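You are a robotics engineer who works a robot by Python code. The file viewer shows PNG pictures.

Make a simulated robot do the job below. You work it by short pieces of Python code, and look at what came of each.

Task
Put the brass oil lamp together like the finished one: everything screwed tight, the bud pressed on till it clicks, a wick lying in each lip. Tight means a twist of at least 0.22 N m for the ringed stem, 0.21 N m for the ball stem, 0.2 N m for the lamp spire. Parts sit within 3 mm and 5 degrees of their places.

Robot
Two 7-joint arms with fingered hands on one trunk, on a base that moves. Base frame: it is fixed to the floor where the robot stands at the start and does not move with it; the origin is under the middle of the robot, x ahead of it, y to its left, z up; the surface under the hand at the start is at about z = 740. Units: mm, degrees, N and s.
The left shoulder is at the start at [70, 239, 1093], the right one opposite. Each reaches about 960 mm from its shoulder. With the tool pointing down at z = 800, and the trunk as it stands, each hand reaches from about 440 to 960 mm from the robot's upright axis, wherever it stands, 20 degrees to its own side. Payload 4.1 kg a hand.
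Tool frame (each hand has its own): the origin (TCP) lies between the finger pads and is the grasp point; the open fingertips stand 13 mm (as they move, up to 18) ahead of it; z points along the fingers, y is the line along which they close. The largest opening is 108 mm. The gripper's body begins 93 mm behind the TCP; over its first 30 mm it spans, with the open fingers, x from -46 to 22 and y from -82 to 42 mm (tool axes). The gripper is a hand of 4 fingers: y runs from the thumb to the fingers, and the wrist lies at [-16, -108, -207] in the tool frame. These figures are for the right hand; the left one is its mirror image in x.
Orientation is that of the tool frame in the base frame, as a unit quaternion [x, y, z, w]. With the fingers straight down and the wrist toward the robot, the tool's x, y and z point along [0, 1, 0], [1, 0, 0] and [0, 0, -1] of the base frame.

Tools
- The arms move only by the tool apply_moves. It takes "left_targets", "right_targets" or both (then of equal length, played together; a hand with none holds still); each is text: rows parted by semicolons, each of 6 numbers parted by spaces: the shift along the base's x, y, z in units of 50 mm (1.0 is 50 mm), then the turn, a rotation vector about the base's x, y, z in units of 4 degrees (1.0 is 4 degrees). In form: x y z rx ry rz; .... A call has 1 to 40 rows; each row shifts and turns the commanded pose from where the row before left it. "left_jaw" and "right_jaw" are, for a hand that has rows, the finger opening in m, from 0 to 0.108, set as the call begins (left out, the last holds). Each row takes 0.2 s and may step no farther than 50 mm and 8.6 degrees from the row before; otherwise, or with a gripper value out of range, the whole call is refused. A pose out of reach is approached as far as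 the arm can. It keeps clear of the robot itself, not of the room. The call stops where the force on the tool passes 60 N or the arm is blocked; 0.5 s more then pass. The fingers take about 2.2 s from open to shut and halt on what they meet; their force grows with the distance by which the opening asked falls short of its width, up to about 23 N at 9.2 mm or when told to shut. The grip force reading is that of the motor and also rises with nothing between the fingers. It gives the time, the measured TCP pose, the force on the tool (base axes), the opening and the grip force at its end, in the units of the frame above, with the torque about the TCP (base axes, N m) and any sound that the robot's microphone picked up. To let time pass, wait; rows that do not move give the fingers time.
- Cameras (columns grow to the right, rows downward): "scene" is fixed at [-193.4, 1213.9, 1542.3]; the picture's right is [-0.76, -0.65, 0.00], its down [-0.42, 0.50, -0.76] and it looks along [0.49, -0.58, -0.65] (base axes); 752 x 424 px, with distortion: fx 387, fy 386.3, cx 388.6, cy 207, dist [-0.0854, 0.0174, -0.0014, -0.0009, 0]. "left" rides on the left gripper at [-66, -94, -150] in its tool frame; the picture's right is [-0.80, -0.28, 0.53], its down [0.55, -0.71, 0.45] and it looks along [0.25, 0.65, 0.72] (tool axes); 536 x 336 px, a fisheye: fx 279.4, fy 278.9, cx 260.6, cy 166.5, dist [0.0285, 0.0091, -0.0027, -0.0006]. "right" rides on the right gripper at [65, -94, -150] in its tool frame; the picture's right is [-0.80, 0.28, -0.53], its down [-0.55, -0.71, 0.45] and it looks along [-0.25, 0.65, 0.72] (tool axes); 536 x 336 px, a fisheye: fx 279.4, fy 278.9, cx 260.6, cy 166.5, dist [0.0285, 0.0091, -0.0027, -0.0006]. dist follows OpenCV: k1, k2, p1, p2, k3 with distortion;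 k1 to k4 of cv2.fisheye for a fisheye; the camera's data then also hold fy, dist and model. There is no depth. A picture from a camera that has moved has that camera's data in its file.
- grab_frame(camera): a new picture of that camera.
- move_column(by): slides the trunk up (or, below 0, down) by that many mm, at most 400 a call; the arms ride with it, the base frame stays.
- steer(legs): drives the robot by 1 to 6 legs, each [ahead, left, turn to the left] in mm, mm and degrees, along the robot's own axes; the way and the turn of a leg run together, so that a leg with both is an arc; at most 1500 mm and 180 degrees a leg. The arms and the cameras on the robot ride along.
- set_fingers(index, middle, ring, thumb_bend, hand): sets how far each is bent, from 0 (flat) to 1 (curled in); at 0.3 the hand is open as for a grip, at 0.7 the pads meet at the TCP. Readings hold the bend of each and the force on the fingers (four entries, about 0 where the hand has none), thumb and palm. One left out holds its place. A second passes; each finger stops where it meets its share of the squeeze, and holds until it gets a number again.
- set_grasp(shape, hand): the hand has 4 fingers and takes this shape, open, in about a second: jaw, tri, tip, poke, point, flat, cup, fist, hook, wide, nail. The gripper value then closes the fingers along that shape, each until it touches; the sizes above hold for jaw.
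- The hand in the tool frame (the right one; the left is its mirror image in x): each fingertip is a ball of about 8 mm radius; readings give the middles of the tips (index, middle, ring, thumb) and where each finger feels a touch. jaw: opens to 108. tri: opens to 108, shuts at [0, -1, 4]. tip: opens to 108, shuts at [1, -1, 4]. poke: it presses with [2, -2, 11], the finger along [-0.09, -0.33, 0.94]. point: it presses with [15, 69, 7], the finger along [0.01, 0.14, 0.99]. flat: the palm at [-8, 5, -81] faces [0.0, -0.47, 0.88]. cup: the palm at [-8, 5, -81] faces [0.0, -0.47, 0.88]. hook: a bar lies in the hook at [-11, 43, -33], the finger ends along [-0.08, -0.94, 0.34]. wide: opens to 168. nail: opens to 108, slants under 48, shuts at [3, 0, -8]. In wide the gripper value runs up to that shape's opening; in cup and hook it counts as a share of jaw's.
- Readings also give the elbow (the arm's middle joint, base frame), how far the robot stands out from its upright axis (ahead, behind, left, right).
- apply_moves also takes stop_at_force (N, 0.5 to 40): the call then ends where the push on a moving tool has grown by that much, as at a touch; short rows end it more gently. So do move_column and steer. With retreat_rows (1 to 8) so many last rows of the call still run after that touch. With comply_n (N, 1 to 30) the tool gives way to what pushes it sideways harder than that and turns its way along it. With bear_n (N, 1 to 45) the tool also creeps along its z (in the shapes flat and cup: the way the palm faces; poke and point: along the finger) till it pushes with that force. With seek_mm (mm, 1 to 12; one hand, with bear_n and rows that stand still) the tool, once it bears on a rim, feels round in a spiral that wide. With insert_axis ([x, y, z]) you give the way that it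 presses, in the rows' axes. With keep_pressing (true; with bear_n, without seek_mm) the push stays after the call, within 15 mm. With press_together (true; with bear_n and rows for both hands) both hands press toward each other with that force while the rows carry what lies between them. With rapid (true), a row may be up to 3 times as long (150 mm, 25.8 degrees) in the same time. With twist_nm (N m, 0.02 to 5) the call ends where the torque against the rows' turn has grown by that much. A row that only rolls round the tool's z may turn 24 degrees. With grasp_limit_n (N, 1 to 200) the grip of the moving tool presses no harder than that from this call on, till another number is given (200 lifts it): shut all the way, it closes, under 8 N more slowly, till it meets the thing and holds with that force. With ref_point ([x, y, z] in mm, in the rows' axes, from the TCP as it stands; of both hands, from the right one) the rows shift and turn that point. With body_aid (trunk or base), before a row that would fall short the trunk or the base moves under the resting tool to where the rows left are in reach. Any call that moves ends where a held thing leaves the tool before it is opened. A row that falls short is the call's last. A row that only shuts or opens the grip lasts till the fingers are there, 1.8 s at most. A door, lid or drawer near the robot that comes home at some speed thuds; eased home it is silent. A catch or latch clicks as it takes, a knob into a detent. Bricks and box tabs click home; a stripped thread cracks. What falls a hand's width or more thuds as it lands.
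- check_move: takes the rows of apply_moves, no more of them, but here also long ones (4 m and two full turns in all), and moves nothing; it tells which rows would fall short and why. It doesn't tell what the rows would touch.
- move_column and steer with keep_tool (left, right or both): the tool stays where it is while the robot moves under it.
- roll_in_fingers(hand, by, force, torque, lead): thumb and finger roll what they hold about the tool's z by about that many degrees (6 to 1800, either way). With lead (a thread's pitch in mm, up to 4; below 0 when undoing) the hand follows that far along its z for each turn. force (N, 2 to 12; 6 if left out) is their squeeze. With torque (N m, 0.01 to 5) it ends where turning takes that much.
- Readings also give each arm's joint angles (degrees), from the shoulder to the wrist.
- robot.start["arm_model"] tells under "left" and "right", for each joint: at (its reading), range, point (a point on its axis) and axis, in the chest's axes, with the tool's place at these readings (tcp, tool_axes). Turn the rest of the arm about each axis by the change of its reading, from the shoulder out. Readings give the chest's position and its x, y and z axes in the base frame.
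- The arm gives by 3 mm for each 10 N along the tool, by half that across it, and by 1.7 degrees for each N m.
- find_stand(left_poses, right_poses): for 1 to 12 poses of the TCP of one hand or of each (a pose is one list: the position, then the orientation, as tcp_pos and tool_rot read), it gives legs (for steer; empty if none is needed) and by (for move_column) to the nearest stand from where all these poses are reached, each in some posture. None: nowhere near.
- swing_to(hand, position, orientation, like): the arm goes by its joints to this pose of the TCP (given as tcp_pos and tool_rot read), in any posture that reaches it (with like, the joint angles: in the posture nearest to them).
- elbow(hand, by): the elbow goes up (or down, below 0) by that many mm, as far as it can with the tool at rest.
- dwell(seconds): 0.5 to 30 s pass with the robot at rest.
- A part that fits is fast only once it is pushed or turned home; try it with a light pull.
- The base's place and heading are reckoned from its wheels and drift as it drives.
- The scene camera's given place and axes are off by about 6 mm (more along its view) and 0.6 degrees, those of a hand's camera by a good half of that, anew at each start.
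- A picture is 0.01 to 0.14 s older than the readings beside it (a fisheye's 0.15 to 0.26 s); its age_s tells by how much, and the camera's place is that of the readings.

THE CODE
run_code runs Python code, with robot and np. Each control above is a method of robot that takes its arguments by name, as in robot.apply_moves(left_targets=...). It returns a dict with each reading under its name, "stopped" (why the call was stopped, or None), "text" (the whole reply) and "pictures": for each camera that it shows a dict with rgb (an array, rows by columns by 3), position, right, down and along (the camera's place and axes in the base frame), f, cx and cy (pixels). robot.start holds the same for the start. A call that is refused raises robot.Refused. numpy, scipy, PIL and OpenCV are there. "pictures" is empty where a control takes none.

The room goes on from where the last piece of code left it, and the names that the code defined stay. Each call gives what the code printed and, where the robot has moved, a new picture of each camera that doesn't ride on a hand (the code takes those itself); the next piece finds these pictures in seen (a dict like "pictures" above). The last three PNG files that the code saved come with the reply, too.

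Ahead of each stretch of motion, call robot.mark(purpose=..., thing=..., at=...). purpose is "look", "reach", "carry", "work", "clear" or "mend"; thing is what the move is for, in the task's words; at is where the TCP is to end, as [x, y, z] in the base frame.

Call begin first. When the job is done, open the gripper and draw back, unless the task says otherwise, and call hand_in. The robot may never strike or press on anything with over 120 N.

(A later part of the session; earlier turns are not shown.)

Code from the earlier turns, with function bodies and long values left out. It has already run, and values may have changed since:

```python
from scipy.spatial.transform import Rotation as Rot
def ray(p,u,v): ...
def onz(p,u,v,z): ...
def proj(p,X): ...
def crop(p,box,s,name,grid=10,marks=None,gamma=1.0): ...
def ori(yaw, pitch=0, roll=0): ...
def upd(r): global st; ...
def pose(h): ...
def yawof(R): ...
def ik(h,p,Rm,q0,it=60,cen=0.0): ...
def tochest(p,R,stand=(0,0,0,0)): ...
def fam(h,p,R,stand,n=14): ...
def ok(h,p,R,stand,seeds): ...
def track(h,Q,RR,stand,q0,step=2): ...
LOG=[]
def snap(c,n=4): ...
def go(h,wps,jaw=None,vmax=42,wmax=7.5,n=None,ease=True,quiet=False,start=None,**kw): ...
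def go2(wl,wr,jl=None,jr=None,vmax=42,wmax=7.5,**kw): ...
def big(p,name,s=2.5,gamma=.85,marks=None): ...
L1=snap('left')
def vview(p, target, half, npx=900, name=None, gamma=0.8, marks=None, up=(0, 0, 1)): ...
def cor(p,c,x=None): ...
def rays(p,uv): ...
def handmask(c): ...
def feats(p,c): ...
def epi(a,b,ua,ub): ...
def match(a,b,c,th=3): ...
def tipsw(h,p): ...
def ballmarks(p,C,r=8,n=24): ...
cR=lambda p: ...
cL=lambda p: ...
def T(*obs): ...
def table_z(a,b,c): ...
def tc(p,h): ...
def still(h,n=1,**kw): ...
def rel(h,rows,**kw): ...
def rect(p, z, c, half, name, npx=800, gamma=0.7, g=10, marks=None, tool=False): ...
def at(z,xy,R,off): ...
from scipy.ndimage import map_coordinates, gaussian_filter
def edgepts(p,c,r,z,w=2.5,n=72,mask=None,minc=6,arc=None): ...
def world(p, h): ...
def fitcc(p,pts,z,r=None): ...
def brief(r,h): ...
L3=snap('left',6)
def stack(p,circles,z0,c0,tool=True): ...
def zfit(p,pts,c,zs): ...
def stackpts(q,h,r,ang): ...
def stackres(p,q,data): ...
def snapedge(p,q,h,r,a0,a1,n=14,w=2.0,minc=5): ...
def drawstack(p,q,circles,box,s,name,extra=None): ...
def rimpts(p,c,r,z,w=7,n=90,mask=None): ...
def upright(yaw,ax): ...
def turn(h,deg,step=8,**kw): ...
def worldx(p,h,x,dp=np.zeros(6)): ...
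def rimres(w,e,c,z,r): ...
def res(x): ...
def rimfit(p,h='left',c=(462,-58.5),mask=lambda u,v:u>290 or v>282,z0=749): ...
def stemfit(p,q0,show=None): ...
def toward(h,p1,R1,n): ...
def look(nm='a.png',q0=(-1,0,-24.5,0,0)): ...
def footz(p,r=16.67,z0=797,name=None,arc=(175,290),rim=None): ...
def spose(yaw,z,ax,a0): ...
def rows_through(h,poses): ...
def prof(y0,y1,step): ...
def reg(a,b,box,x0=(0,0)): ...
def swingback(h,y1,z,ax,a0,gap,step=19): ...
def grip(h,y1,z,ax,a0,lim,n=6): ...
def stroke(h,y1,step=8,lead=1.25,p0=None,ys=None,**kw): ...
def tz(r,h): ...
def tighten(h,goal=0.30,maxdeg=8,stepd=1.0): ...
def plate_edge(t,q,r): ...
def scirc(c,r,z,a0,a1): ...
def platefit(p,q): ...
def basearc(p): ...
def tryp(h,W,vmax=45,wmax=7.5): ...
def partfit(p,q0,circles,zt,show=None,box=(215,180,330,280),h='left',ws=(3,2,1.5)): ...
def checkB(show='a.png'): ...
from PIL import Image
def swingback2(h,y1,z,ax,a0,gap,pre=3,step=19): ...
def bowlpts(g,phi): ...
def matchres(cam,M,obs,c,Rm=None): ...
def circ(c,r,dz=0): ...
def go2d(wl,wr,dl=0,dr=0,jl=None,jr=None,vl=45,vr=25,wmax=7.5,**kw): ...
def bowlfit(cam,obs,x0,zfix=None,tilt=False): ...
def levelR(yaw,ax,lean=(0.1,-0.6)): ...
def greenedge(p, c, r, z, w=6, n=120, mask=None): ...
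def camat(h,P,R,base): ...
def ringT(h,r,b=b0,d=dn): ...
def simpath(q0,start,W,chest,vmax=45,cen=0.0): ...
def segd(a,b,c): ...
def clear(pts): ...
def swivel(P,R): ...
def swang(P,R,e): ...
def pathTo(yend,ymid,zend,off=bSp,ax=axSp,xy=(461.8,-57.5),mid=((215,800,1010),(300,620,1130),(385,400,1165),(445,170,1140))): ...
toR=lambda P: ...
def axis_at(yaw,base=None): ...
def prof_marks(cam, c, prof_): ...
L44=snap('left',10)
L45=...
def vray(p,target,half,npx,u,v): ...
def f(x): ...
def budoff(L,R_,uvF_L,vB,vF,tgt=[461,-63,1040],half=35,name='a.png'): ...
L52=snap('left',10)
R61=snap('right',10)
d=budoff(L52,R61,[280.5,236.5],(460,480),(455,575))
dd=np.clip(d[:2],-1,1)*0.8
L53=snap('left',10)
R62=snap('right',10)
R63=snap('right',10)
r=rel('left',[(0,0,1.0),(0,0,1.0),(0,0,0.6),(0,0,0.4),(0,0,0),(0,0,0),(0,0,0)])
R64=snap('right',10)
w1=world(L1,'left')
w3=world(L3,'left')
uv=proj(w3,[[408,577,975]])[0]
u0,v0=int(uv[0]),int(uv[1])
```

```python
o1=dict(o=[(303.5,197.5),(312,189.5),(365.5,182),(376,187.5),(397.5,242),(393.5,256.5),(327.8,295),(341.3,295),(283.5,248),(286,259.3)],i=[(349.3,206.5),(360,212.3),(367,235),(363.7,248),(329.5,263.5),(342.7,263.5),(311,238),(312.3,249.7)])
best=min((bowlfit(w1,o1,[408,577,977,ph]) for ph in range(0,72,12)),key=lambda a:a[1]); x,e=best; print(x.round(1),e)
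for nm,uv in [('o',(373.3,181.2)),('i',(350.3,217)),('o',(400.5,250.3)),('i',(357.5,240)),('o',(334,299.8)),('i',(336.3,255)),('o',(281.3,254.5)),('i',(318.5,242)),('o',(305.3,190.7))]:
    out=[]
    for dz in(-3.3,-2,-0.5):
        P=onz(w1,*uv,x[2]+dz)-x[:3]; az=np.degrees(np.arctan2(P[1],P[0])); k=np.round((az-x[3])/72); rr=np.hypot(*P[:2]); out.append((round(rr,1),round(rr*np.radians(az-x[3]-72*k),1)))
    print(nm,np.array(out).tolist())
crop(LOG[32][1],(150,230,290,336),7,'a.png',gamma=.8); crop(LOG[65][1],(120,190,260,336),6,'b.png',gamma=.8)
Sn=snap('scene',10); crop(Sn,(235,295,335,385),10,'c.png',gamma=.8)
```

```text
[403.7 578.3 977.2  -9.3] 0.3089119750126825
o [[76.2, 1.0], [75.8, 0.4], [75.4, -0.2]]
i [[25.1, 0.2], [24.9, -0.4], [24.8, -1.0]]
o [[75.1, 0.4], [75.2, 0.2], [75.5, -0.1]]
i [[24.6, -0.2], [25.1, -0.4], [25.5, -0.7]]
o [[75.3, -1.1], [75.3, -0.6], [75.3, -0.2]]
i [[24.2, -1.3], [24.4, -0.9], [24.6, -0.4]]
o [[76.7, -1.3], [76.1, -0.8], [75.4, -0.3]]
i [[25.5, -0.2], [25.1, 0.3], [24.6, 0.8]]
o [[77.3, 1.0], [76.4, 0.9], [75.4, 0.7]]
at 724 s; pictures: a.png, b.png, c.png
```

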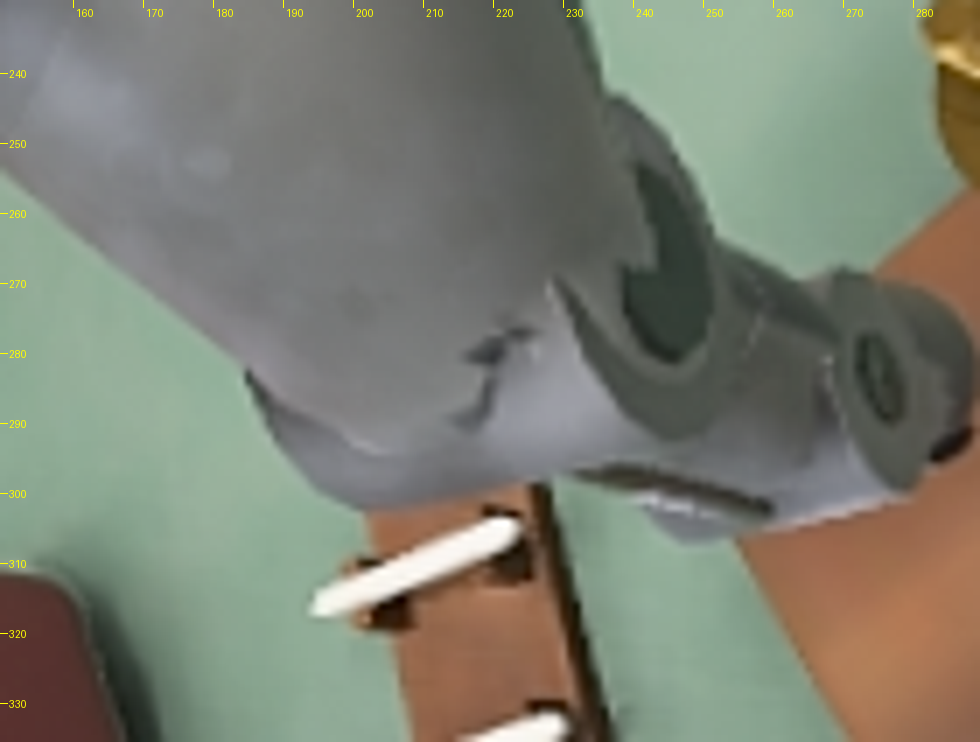

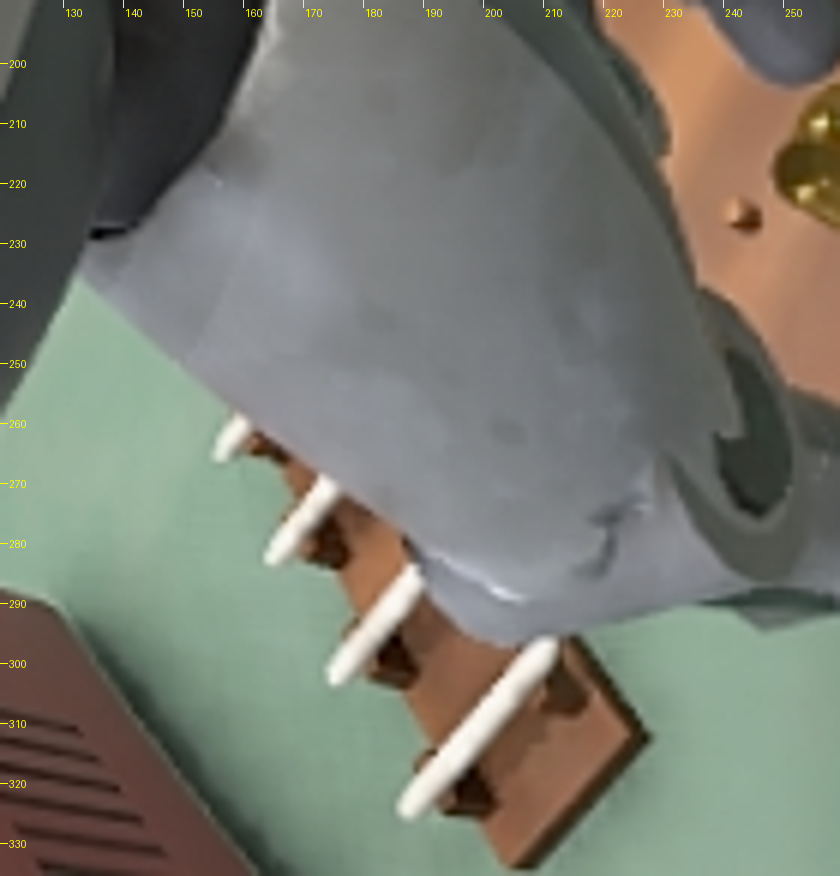

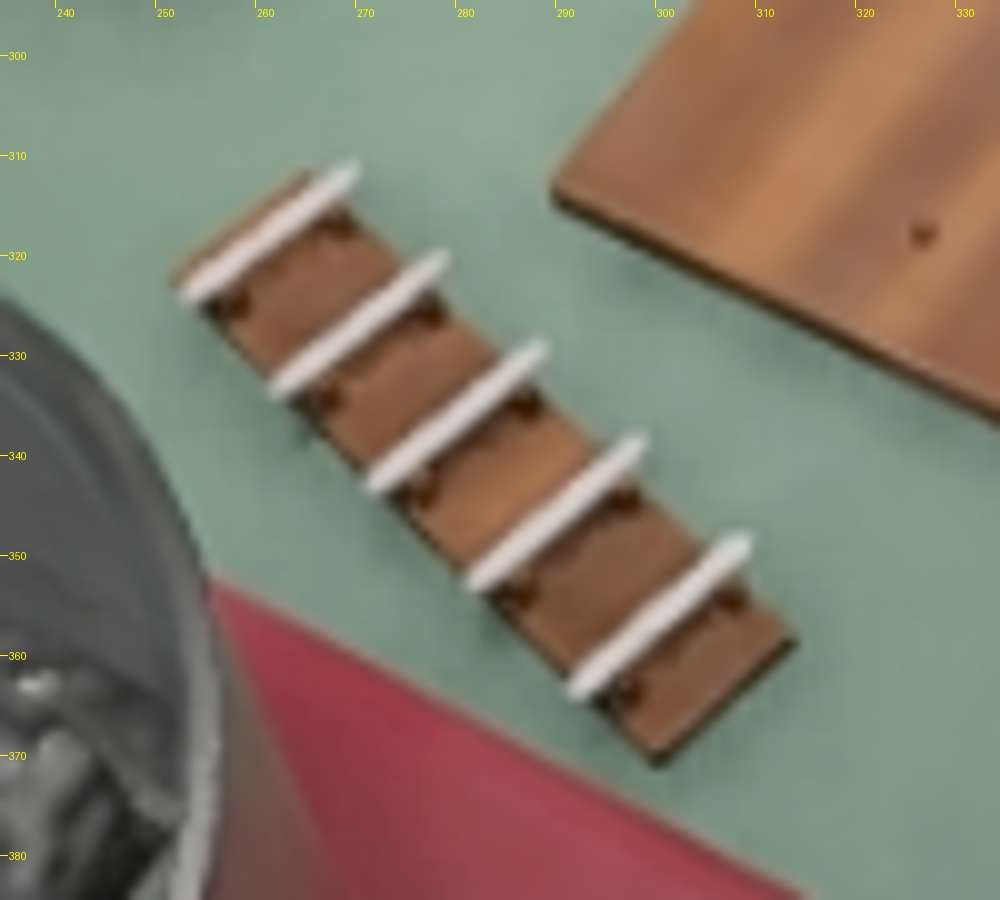

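```python
A=world(LOG[32][1],'left'); B_=world(LOG[65][1],'left'); C_=world(L45,'left')
crop(L45,(130,240,210,315),10,'a.png',gamma=.8,grid=5)
for nm,cam,uvs in [('32',A,[(194,317),(224,304.3),(230.5,332.5)]),('65',B_,[(186.3,325.5),(212,296),(174.7,303),(164.3,283),(155.5,266)])]:
    for uv in uvs: print(nm,uv,[onz(cam,*uv,z).round(1)[:2].tolist() for z in(758,762,766)])
for uv in [(292,364),(309.3,348),(281.5,353.3),(299,338),(271.3,343.3),(289,328.7),(261.7,334),(279.3,319.7),(252.7,324.5),(270.3,311)]: print(uv,onz(Sn,*uv,762).round(1))
crop(Sn,(60,280,420,424),3,'b.png',gamma=.8,grid=20)
```

```text
32 (194, 317) [[318.9, 1046.1], [317.6, 1042.3], [316.2, 1038.6]]
32 (224, 304.3) [[319.3, 993.2], [317.9, 990.2], [316.6, 987.2]]
32 (230.5, 332.5) [[283.4, 994.1], [282.5, 991.1], [281.7, 988.1]]
65 (186.3, 325.5) [[216.0, 1047.2], [212.9, 1044.1], [209.9, 1041.0]]
65 (212, 296) [[215.4, 995.5], [212.4, 993.3], [209.4, 991.1]]
65 (174.7, 303) [[252.2, 1046.2], [248.6, 1043.1], [245.0, 1040.1]]
65 (164.3, 283) [[289.1, 1046.3], [284.9, 1043.2], [280.6, 1040.1]]
65 (155.5, 266) [[324.9, 1047.0], [320.0, 1043.9], [315.2, 1040.9]]
(292, 364) [ 219.3 1043.9  762. ]
(309.3, 348) [219.8 994.4 762. ]
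(281.5, 353.3) [ 256.1 1042.9  762. ]
(299, 338) [256.1 993.1 762. ]
(271.3, 343.3) [ 292.6 1042.6  762. ]
(289, 328.7) [291.9 992.6 762. ]
(261.7, 334) [ 328.1 1042.6  762. ]
(279.3, 319.7) [328.1 992.1 762. ]
(252.7, 324.5) [ 364.6 1041.4  762. ]
(270.3, 311) [363.7 991.1 762. ]
at 724 s; pictures: a.png, b.png
```

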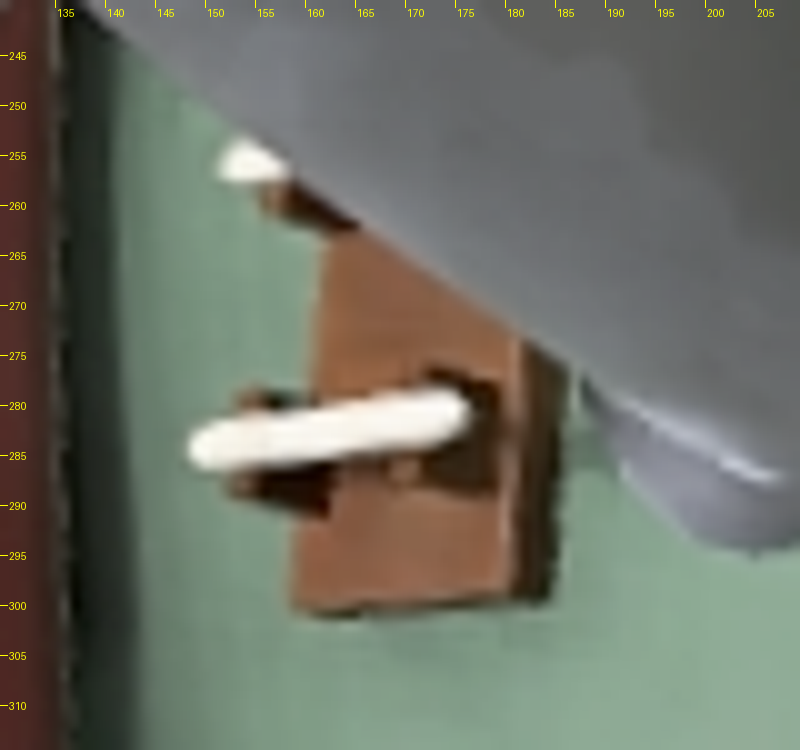

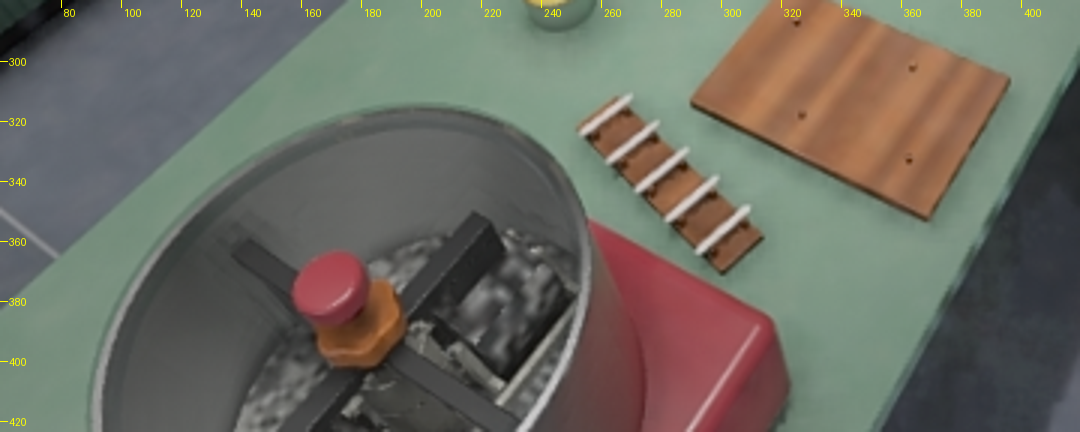

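```python
T((B_,186.3,325.5),(C_,148.3,284.5)); T((B_,212,296),(C_,176.3,280))
T((B_,186.3,325.5),(C_,148.3,284.5),(Sn,292,364)); T((A,194,317),(B_,155.5,266))
print('base foot',[onz(C_,u,v,740.5).round() for u,v in[(135.5,245),(136,310)]])
print('rack corners',onz(C_,158.5,300.5,746).round(),onz(C_,180.5,299.5,746).round(),onz(C_,184.5,299.5,740.5).round())
for z in(800,820,840,860): print(z,onz(Sn,316,386,z).round(),onz(Sn,256,353,z).round())
print(onz(Sn,323,408,740.5).round())
rim=[(90,405),(95,380),(110,355),(135,333),(165,319),(200,314.5),(228,322),(247,338),(255,358),(257,385),(252,415)]
for z in(940,980,1020,1060): print(z,fitcc(Sn,np.array(rim,float),z))
for z in(820,840): print('drum foot',z,[onz(Sn,u,v,z).round().tolist() for u,v in[(257,356),(270,378),(275,400),(274,420)]])
ims=[LOG[i][1]['rgb'] for i in (57,66,67,87)]
Image.fromarray(np.concatenate([np.concatenate(ims[:2],1),np.concatenate(ims[2:],1)],0).astype('uint8')).resize((1608,1008),Image.LANCZOS).save('a.png')
```

```text
[ 210.9 1042.3  762.9] [1.2 1.2]
[212.1 993.1 761. ] [0.9 0.9]
[ 214.  1044.2  762.2] [1.  3.7 4.6]
[ 317.3 1041.7  763.7] [0.7 0.7]
base foot [array([ 282., 1118.,  740.]), array([ 183., 1095.,  740.])]
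rack corners [ 193. 1040.  746.] [ 193. 1000.  746.] [ 193. 1000.  740.]
800 [ 128. 1051.  800.] [ 275. 1086.  800.]
820 [ 120. 1056.  820.] [ 262. 1090.  820.]
840 [ 111. 1060.  840.] [ 250. 1093.  840.]
860 [ 102. 1064.  860.] [ 237. 1097.  860.]
[ 109. 1060.  740.]
940 (array([ 240.91, 1240.03,  138.17]), np.float64(2.41), 11)
980 (array([ 212.03, 1238.26,  129.  ]), np.float64(2.23), 11)
1020 (array([ 183.15, 1236.5 ,  119.82]), np.float64(2.02), 11)
1060 (array([ 154.28, 1234.73,  110.65]), np.float64(1.82), 11)
drum foot 820 [[255.0, 1092.0, 820.0], [198.0, 1103.0, 820.0], [157.0, 1124.0, 820.0], [129.0, 1148.0, 820.0]]
drum foot 840 [[243.0, 1096.0, 840.0], [187.0, 1106.0, 840.0], [147.0, 1126.0, 840.0], [120.0, 1150.0, 840.0]]
at 724 s; pictures: a.png
```

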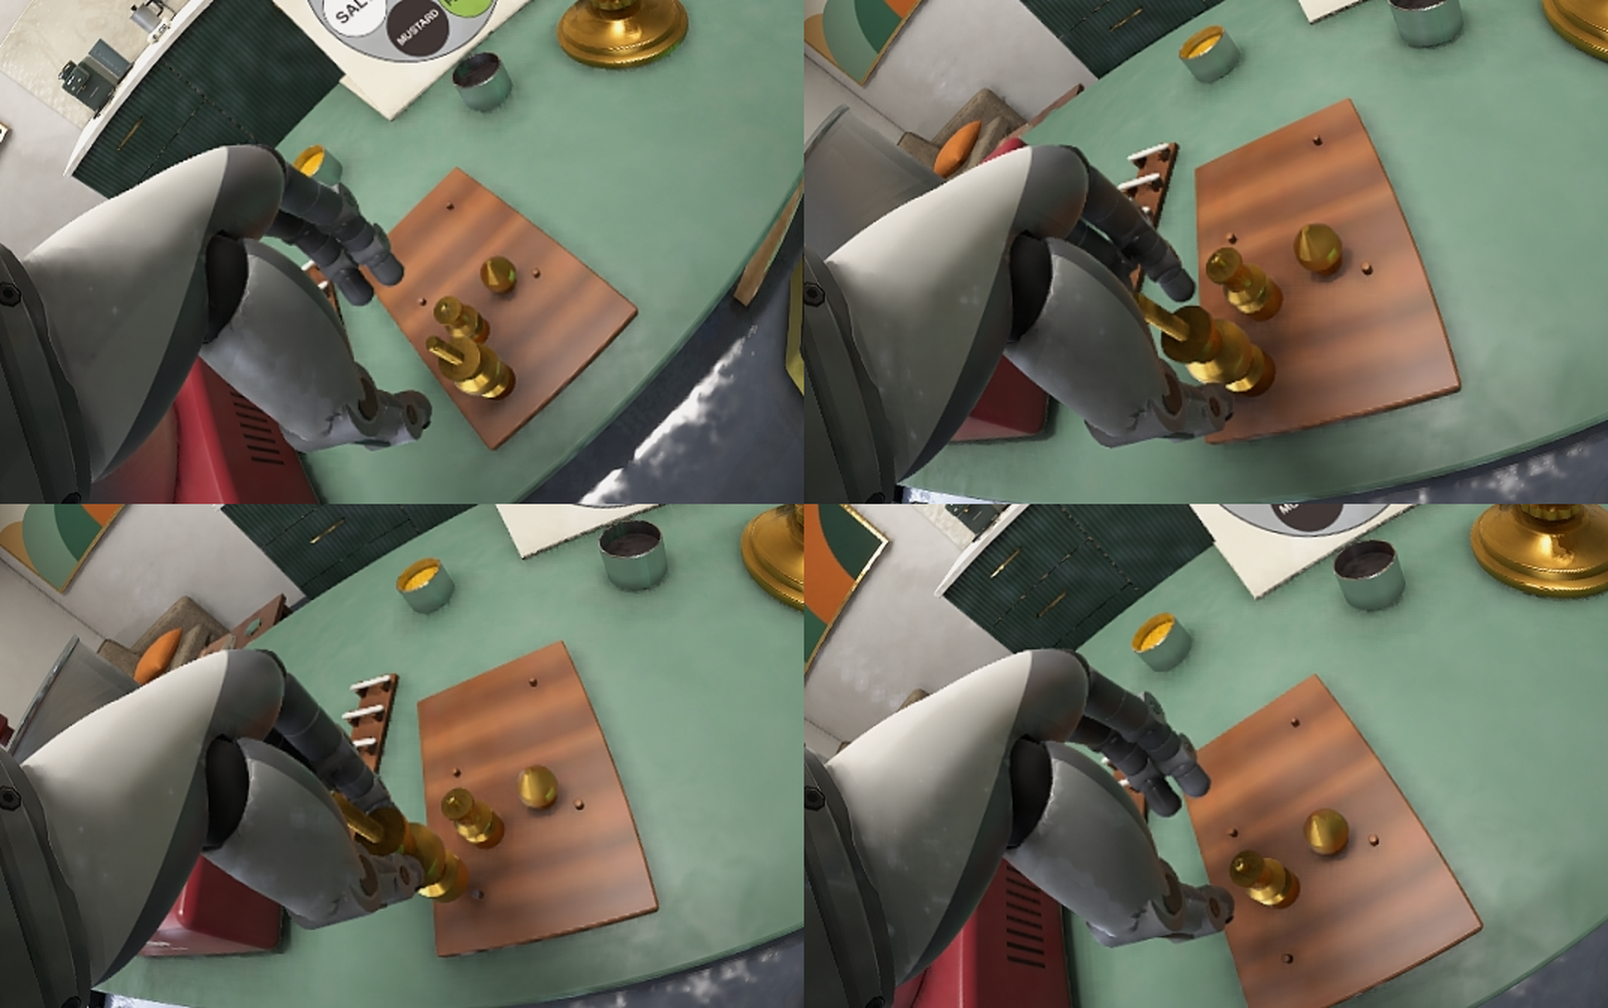

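```python
robot.mark(purpose='clear',thing='bud',at=[462,-55,1105])
r=rel('left',[(0,0,-0.8),(0,0,0),(0,0,0)],left_jaw=0.038); brief(r,'left')
p,R=pose('left')
r=go('left',[(p+[0,0,22],R),(np.r_[p[:2]+[2,6],1105],ori(-25))],vmax=20,quiet=True); brief(r,'left')
L54=snap('left',10); R65=snap('right',10)
r=upd(robot.set_grasp(shape='tip',hand='left'))
axP=[0,-0.06,1]; pc=np.array([-0.8,-1.2,5.0])
def wori(yaw,lean=0):
    # lean>0: the hand's body leans toward the tool's -x side
    return Rot.from_rotvec(np.radians(lean)*-np.array([np.cos(np.radians(yaw)),np.sin(np.radians(yaw)),0])*-1)*upright(yaw,axP)
print(wori(0,16).apply([0,0,-100]))
WK=np.array([[212,1018,762.3],[248,1017.5,762.3],[283.5,1017,762.3],[319,1016.5,762.3],[355,1016,762.3]])
def toRack(c,yaw,lean,dz=0,first=None):
    R=wori(yaw,lean); P=c-R.apply(pc)
    W=[(np.array([484,45,1125.]),ori(-20)),(np.array([495,170,1155.]),ori(-12)),(np.array([480,380,1170.]),ori(-14)),(np.array([392,645,1160.]),ori(-8)),(np.array([.5*P[0]+160,860,1020.]),wori(yaw,lean*.5)),(P+[3,-22,105],wori(yaw,lean*.9)),(P+[0,0,32],R)]
    return W+([(P,R)] if dz==0 else [])
for k in range(5):
    for lean in(0,16):
        print(k,lean,tryp('left',toRack(WK[k],0,lean),48))
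crop(R65,(0,0,220,300),3.4,'a.png',gamma=.8,grid=20)
```

```text
t 727.0 [461.5, -57.5, 1051.5] yaw -28.1 F [-0.1, 0.2, 0.9] mean [0.22, -0.04, -0.23] T [0.0, -0.01, -0.01] gap 39.1 grip 0.1 touch None  []
t 728.4 [464.2, -53.8, 1105.3] yaw -25.0 F [-0.2, -0.4, -0.4] mean None T [0.01, -0.05, -0.02] gap 39.1 grip 0.1 touch None  []
[ -5.98922907 -27.51425442  95.95360826]
0 0 33 rows: every row is in reach
0 16 33 rows: every row is in reach
1 0 33 rows: every row is in reach
1 16 33 rows: every row is in reach
2 0 33 rows: every row is in reach
2 16 33 rows: every row is in reach
3 0 33 rows: every row is in reach
3 16 33 rows: every row is in reach
4 0 32 rows: every row is in reach
4 16 32 rows: every row is in reach
at 729 s; pictures: scene, a.png
```

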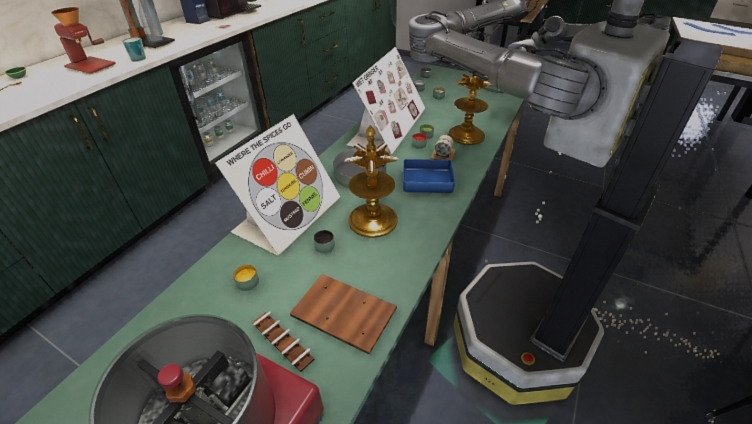

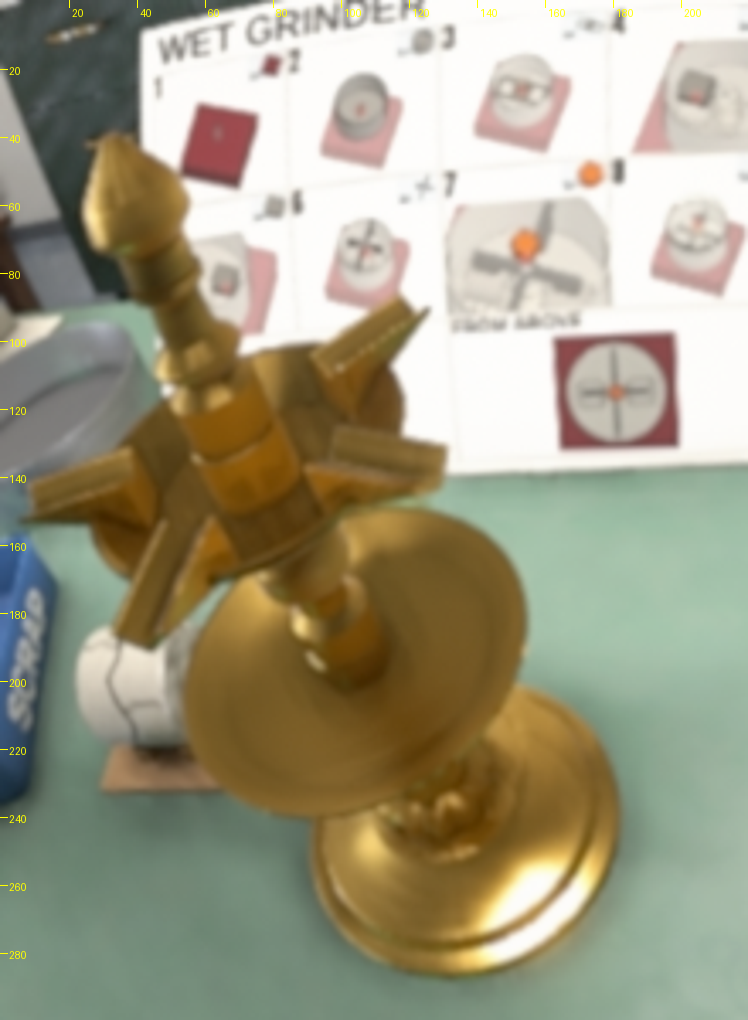

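```python
w=world(L44,'left')
o44L=dict(o=[(269,204),(281,195.5),(346,188),(359.5,196),(382.5,268.3),(375,289.3)],i=[(323.7,219),(335.5,227.5),(342.5,257),(336,274.5),(293,292),(308.7,292.5)])
xb,e=bowlfit(w,o44L,[462,-57,978,57]); print(xb.round(1),e)
W=toRack(WK[0],0,0,dz=1); s=tryp('left',W,46); print(s)
if 'every' in s:
    robot.mark(purpose='reach',thing='wick',at=(WK[0]-wori(0).apply(pc)).round(1).tolist())
    r=go('left',W,vmax=46,jaw=0.015,quiet=True); brief(r,'left'); print(r['left_joint angles'],r['left_elbow'],r['left_fingertips'])
    L55=snap('left',10); w=world(L55,'left')
    mk=np.concatenate([proj(w,[c+[0,-25.3,0],c,c+[0,25.3,0]]) for c in WK]+[ballmarks(tc(L55,'left'),np.array(r['left_fingertips'])[[0,3]])])
    crop(L55,(220,150,350,290),7,'a.png',gamma=.8,marks=mk)
```

```text
[462.6 -56.7 981.7  56.7] 0.3312149926590706
34 rows: every row is in reach
t 737.6 [211.8, 1021.0, 801.5] yaw -0.0 F [-0.1, 0.2, -0.6] mean None T [0.04, 0.0, 0.05] gap 12.4 grip 0.0 touch None  []
[-15.7, 50.3, 50.7, 72.0, 74.8, -75.7, -51.3] [-60.8, 729.0, 989.1] [[-1.4, 15.4, 5.0], [10.2, -4.0, -50.8], [27.3, -7.4, -59.4], [-0.2, -16.7, 4.2]]
at 738 s; pictures: scene, a.png
```

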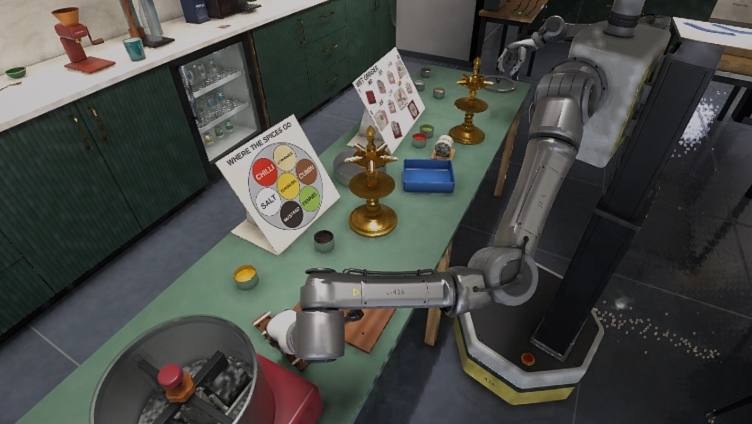

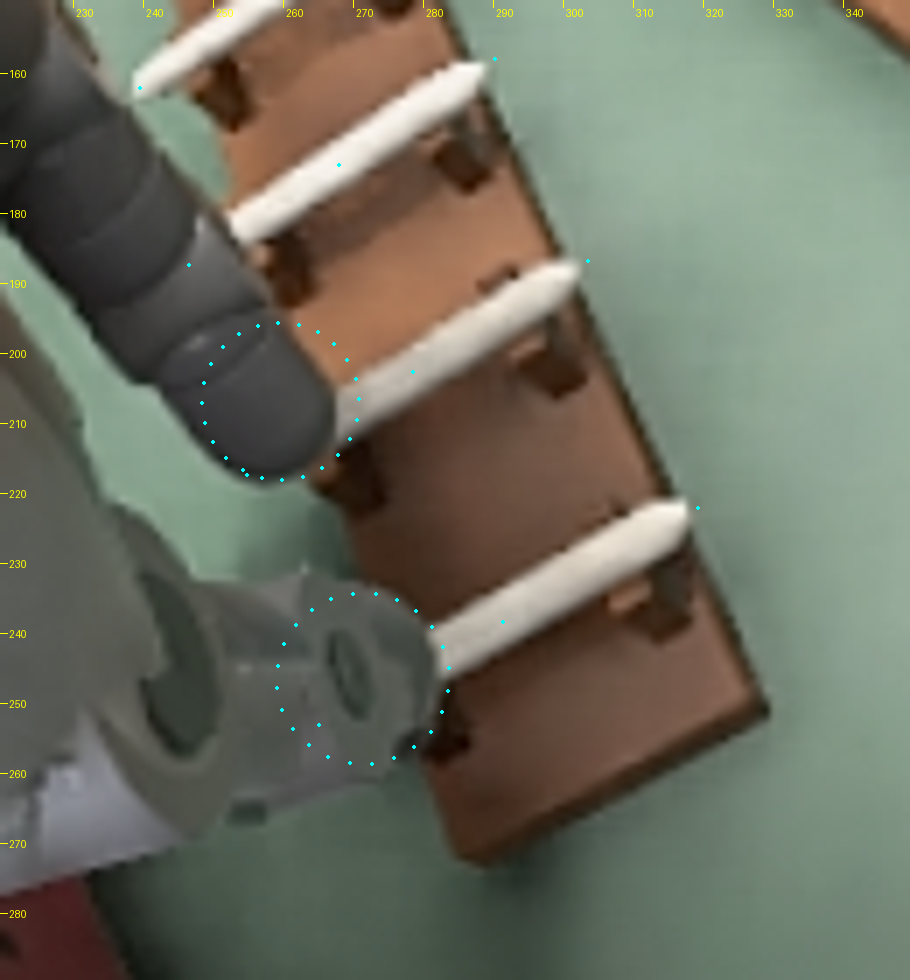

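```python
def whiteness(p):
    a=p['rgb'].astype(float); mn=a.min(2); mx=a.max(2); return mn-1.5*(mx-mn)*0.6
def wickline(p,cam,c,u,ss,thr=None,w=6.5):
    # centre-line pixels of a white rod near c+s*u
    Wm=whiteness(p); out=[]
    for s in ss:
        P=c+s*u; d=P-cam['position']; n=np.cross(u,d); n/=np.linalg.norm(n); ds=np.arange(-w,w+.01,.1)
        uv=proj(cam,P+np.outer(ds,n)); pr=map_coordinates(Wm,[uv[:,1],uv[:,0]],order=1)
        k=np.argmax(pr-np.abs(ds)*3); T_=(pr[k]+max(np.percentile(pr,10),pr[k]-130))/2 if thr is None else thr
        i=k;j=k
        while i>0 and pr[i]>T_: i-=1
        while j<len(ds)-1 and pr[j]>T_: j+=1
        wd=ds[j]-ds[i]
        if i>0 and j<len(ds)-1 and 4<wd<8: out.append([s,*(uv[i]+uv[j])/2,wd])
    return np.array(out)
def rackfit(p,c0,endpx,z=762.3,name='a.png',box=None,ss=np.arange(-19,8,1.5)):
    cam=world(p,'left'); L=wickline(p,cam,c0,np.array([0,1.,0]),ss)
    P=np.array([onz(cam,a,b,z) for a,b in L[:,1:3]]); k,b=np.polyfit(P[:,1],P[:,0],1)
    e=onz(cam,*endpx,z); yc=e[1]+25.3; c=np.array([k*yc+b,yc,z]); yaw=-np.degrees(np.arctan(k))
    print('centre',c.round(1),'yaw %.1f'%yaw,'n',len(L),'width',L[:,3].mean().round(1),'end off line %.1f'%(e[0]-k*e[1]-b))
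    if name: crop(p,box or (220,150,350,290),7,name,gamma=.8,marks=np.r_[L[:,1:3],[endpx],proj(cam,[c])])
    return c,yaw
cW,yW=rackfit(L55,WK[0],(318,222.8))
c2,y2=rackfit(L55,WK[1],(302.2,187.8),name=None); c3,y3=rackfit(L55,WK[2],(289,159),name=None)
print(L55['R'].inv().apply(cW-L55['tcp']))
```

```text
centre [ 212.6 1019.1  762.3] yaw 0.7 n 18 width 5.1 end off line -0.9
centre [ 248.2 1018.8  762.3] yaw 0.9 n 17 width 4.8 end off line -0.7
centre [ 283.9 1018.5  762.3] yaw 0.3 n 10 width 4.2 end off line -0.7
[-1.93218136 -1.7275768  39.16671762]
at 738 s; pictures: a.png
```

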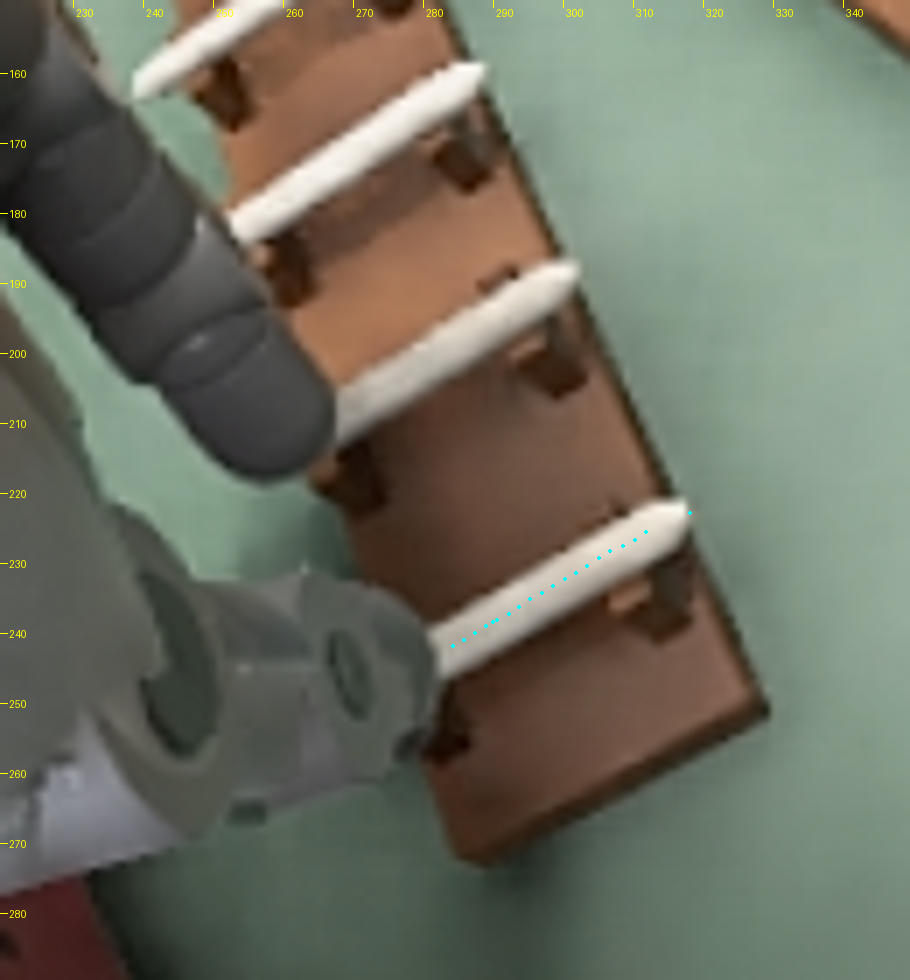

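```python
pc=np.array([0.0,-1.0,5.0]); RG=wori(0.5); PG=cW-RG.apply(pc); print(PG)
r=go('left',[(PG,RG)],vmax=7,quiet=True,stop_at_force=3); brief(r,'left'); print(r['left_fingertips'])
L56=snap('left',10); w=world(L56,'left')
mk=np.concatenate([proj(w,[c+[0,-25.3,0],c,c+[0,25.3,0]]) for c in (cW,c2)])
crop(L56,(215,150,330,280),8,'a.png',gamma=.8,marks=mk)
```

```text
[ 213.26513029 1019.12933825  767.35091652]
t 739.6 [212.7, 1019.1, 766.0] yaw 0.3 F [-0.3, -0.2, 0.0] mean None T [0.01, 0.03, -0.01] gap 12.4 grip 0.1 touch None  []
[[-1.4, 15.4, 5.0], [10.2, -4.0, -50.8], [27.3, -7.4, -59.4], [-0.2, -16.7, 4.2]]
at 740 s; pictures: scene, a.png
```

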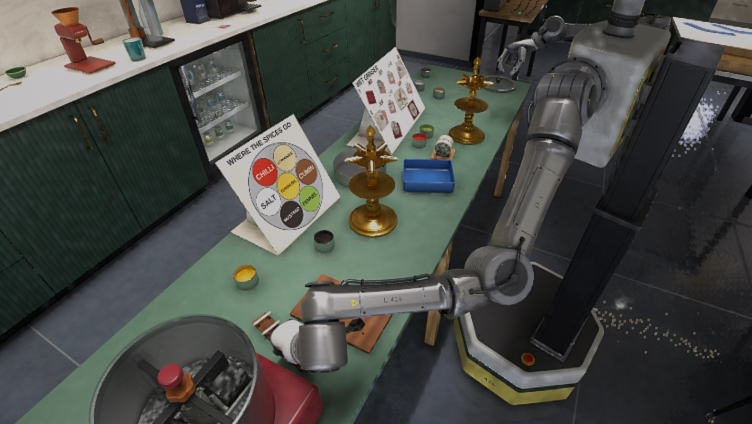

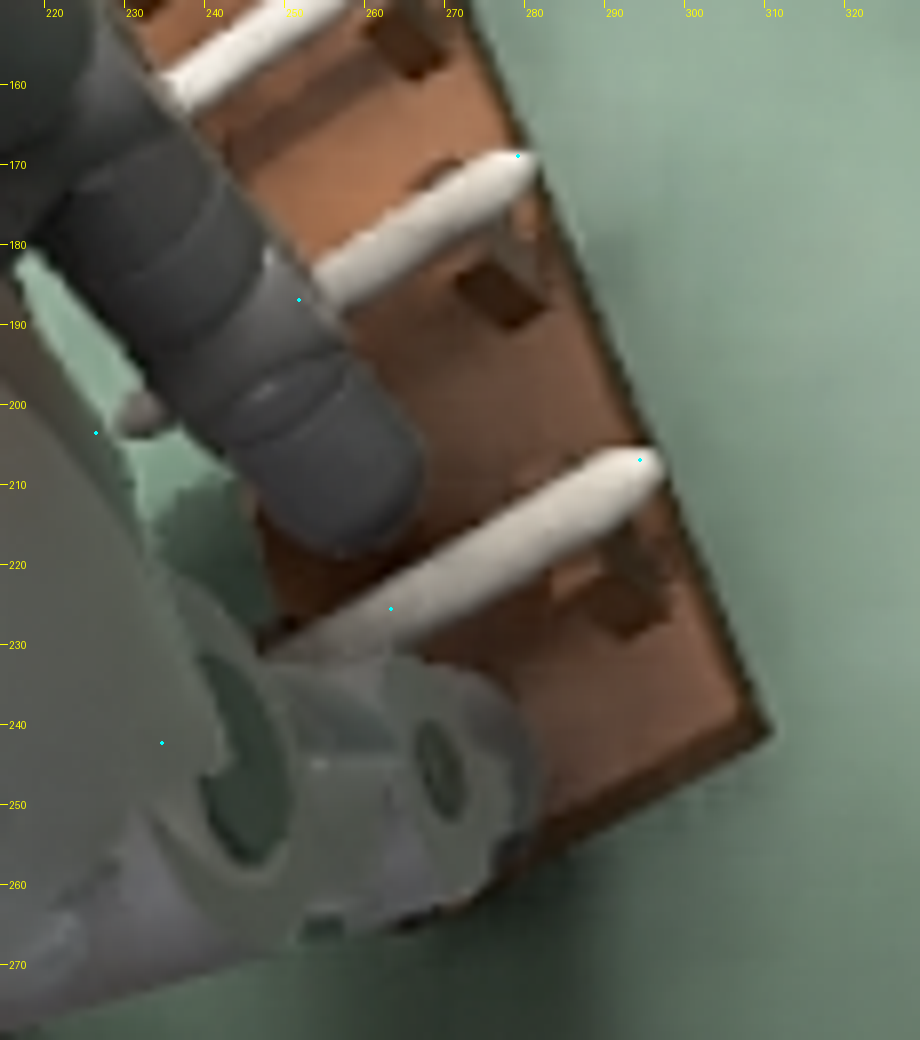

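```python
r=still('left',6,left_jaw=0.0,grasp_limit_n=5); brief(r,'left'); print(r['left_finger forces'],r['left_fingertips'])
L57=snap('left',10)
robot.mark(purpose='carry',thing='wick',at=[490,-15,988])
r=rel('left',[(0,0,2),(0,0,5),(0,0,8),(0,0,10),(0,0,6)]); brief(r,'left'); print(r['left_finger forces'],r['left_fingertips'])
L58=snap('left',10)
a=np.concatenate([P_['rgb'][180:260,215:315] for P_ in (L57,L58)],1).astype(float); a=255*(a/255)**0.8
Image.fromarray(a.astype('uint8')).resize((a.shape[1]*8,a.shape[0]*8),Image.BICUBIC).save('a.png')
```

```text
t 741.5 [213.5, 1017.6, 766.8] yaw 0.4 F [1.4, 1.1, 1.7] mean [0.61, 0.05, 1.37] T [0.02, -0.02, 0.03] gap 0.1 grip 5.2 touch [[-1.2, 1.0, 6.3], None, None, [-0.3, -5.0, 6.0]]  []
[7.4, 0.0, 0.0, 0.0, 5.8, 0.0] [[-2.2, 6.0, 5.7], [9.2, -3.2, -62.3], [27.4, -5.7, -69.6], [-0.7, -10.7, 2.7]]
t 746.2 [213.6, 1019.1, 797.0] yaw 0.4 F [-0.2, 0.5, -1.0] mean None T [-0.01, 0.02, -0.01] gap 0.3 grip 5.0 touch [[-1.2, 2.5, 5.9], None, None, [-1.5, -2.1, 5.4]]  []
[4.2, 0.0, 0.0, 0.0, 4.2, 0.0] [[-1.0, 8.5, 4.2], [9.2, -3.2, -62.3], [26.6, -5.3, -69.6], [-1.2, -9.0, 2.3]]
at 746 s; pictures: scene, a.png
```

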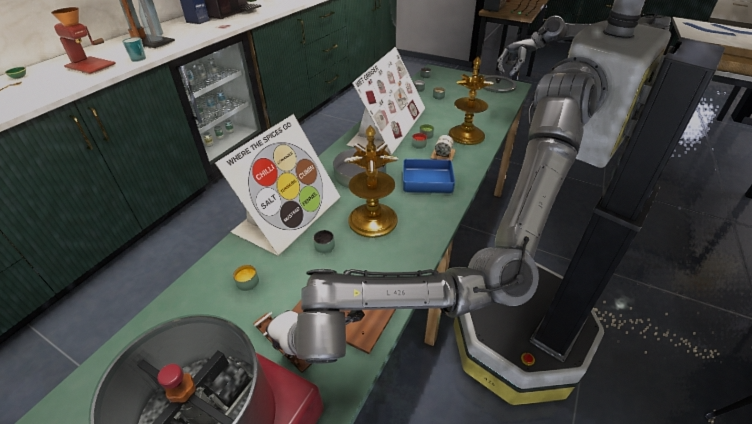

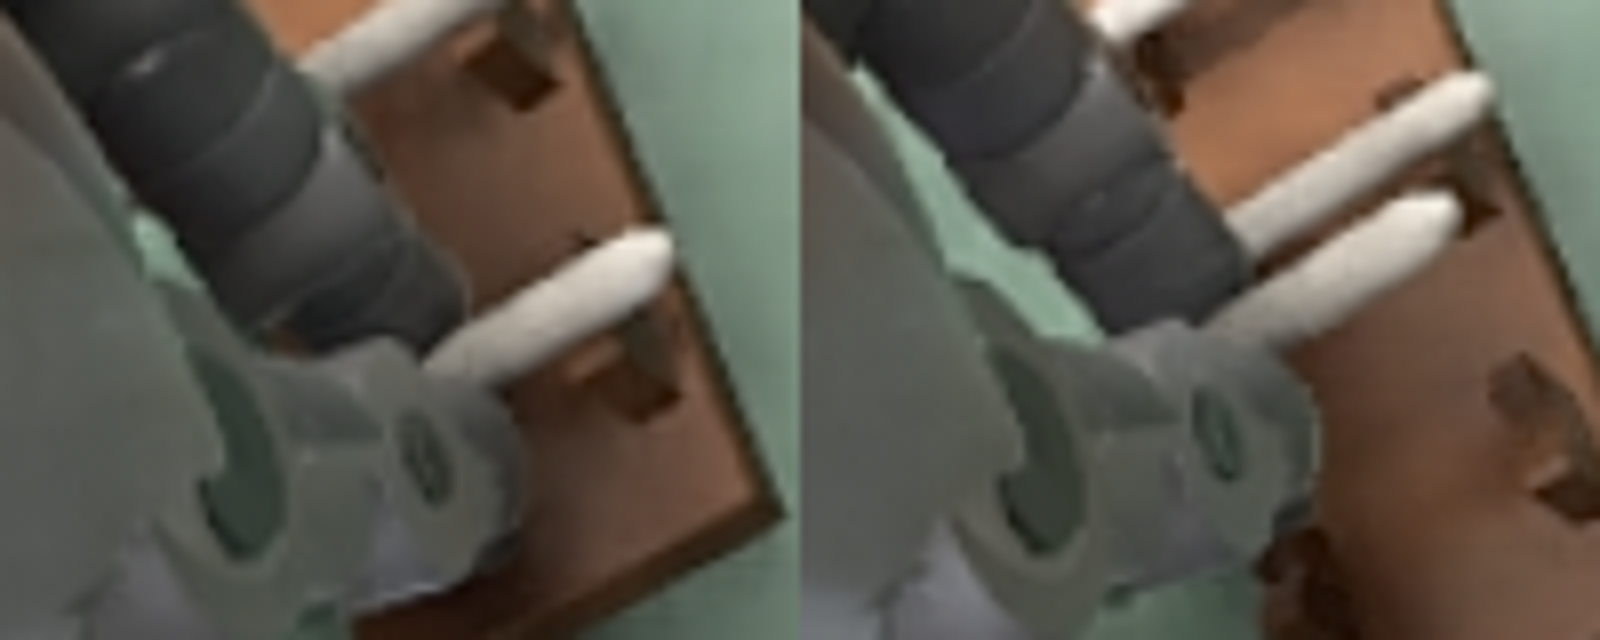

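```python
def toolz(P): return P
def handfit(p,endpx,zc=5.7,lean=0,name=None,ss=np.arange(-19,-7,1.0),y0=0.0):
    # wick in the tool frame, taken as level when the hand is held as at the pick
    cam=tc(p,'left'); Rg=wori(0,lean); u=Rg.inv().apply([0,1.,0]); n=Rg.inv().apply([0,0,1.]); c0=np.array([-1,y0,zc])
    def onp(px):
        o,d=ray(cam,*px); return o+d*((c0-o)@n)/(d@n)
    L=wickline(p,cam,c0,u,ss); P=np.array([onp(a) for a in L[:,1:3]]); v=np.cross(n,u)
    e=onp(endpx); a=(P-c0)@u; b=(P-c0)@v; k,b0=np.polyfit(a,b,1)
    ac=(e-c0)@u+25.3; c=c0+ac*u+(k*ac+b0)*v; d=(u+k*v)/np.hypot(1,k)
    print('in hand centre',c.round(1),'yaw off %.1f'%np.degrees(np.arctan(k)),'n',len(L),'side at mean %.1f'%b.mean())
    if name: crop(p,(225,180,325,260),9,name,gamma=.8,grid=5,marks=np.r_[L[:,1:3],[endpx],proj(cam,[c,c+25.3*d])])
    return c,d
cH,dH=handfit(L58,(297.7,205.3),name='a.png')
HUB=np.array([462.2,-57.3,978.3]); PHI=56.7
def lippose(az,inward,dz,cH,lean=0,hub=None,r=50.1):
    hub=HUB if hub is None else hub
    yaw=(az+(90 if inward else -90)+180)%360-180; R=wori(yaw,lean)
    c=hub+[r*np.cos(np.radians(az)),r*np.sin(np.radians(az)),-0.7+dz]; return c-R.apply(cH),R,yaw
def toLamp(az,inward,cH,lean=0,dz=25,ym=None):
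    P,R,yaw=lippose(az,inward,dz,cH,lean); p,R0_=pose('left'); o=np.array([np.cos(np.radians(az)),np.sin(np.radians(az)),0])
    ym=np.clip(yaw*.3,-25,0) if ym is None else ym
    W=[(p+[2,-18,80],wori(0,lean)),(np.array([.5*p[0]+160,860,1020.]),wori(ym*.3,lean)),(np.array([395,640,1165.]),wori(ym*.7,lean)),(np.array([485,380,1175.]),wori(ym,lean))]
    if o[1]>0.5: W+=[(np.array([492+.3*(P[0]-490),170,1135.]),wori(ym*.5+yaw*.5,lean)),(P+22*o+[0,0,55],wori(ym*.08+yaw*.92,lean)),(P,R)]
    else: W+=[(np.array([490+.7*(P[0]-490)+25*o[0],150,1150.]),wori(ym*.55+yaw*.45,lean)),(P+25*o+[0,15,105],wori(ym*.08+yaw*.92,lean)),(P+8*o+[0,0,45],R),(P,R)]
    return W
W=toLamp(PHI,False,cH); s=tryp('left',W,46); print(s,W[-1][0])
if 'every' in s:
    r=go('left',W,vmax=46,quiet=True); brief(r,'left'); print(r['left_joint angles'],r['left_elbow'],r['left_fingertips'])
    L59=snap('left',10); R66=snap('right',10)
    crop(L59,(220,120,420,300),5.5,'b.png',gamma=.8); crop(R66,(0,30,170,200),5,'c.png',gamma=.8)
```

```text
in hand centre [-1.9  1.4  5.8] yaw off 0.3 n 12 side at mean -1.4
34 rows: every row is in reach [ 489.29647696  -12.94071024 1008.28976762]
t 754.3 [487.1, -13.5, 1009.5] yaw -32.9 F [0.3, 0.1, -0.8] mean None T [0.02, 0.04, 0.02] gap 0.0 grip 5.3 touch [[-1.6, 2.5, 5.6], None, None, [-1.9, -2.1, 6.0]]  []
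[77.0, 16.4, -69.9, 109.7, 40.5, -84.1, 72.7] [404.0, 400.9, 1140.2] [[-1.4, 8.1, 5.1], [9.2, -3.2, -62.3], [26.6, -5.3, -69.6], [-0.9, -8.4, 3.0]]
at 754 s; pictures: scene, a.png, b.png, c.png
```

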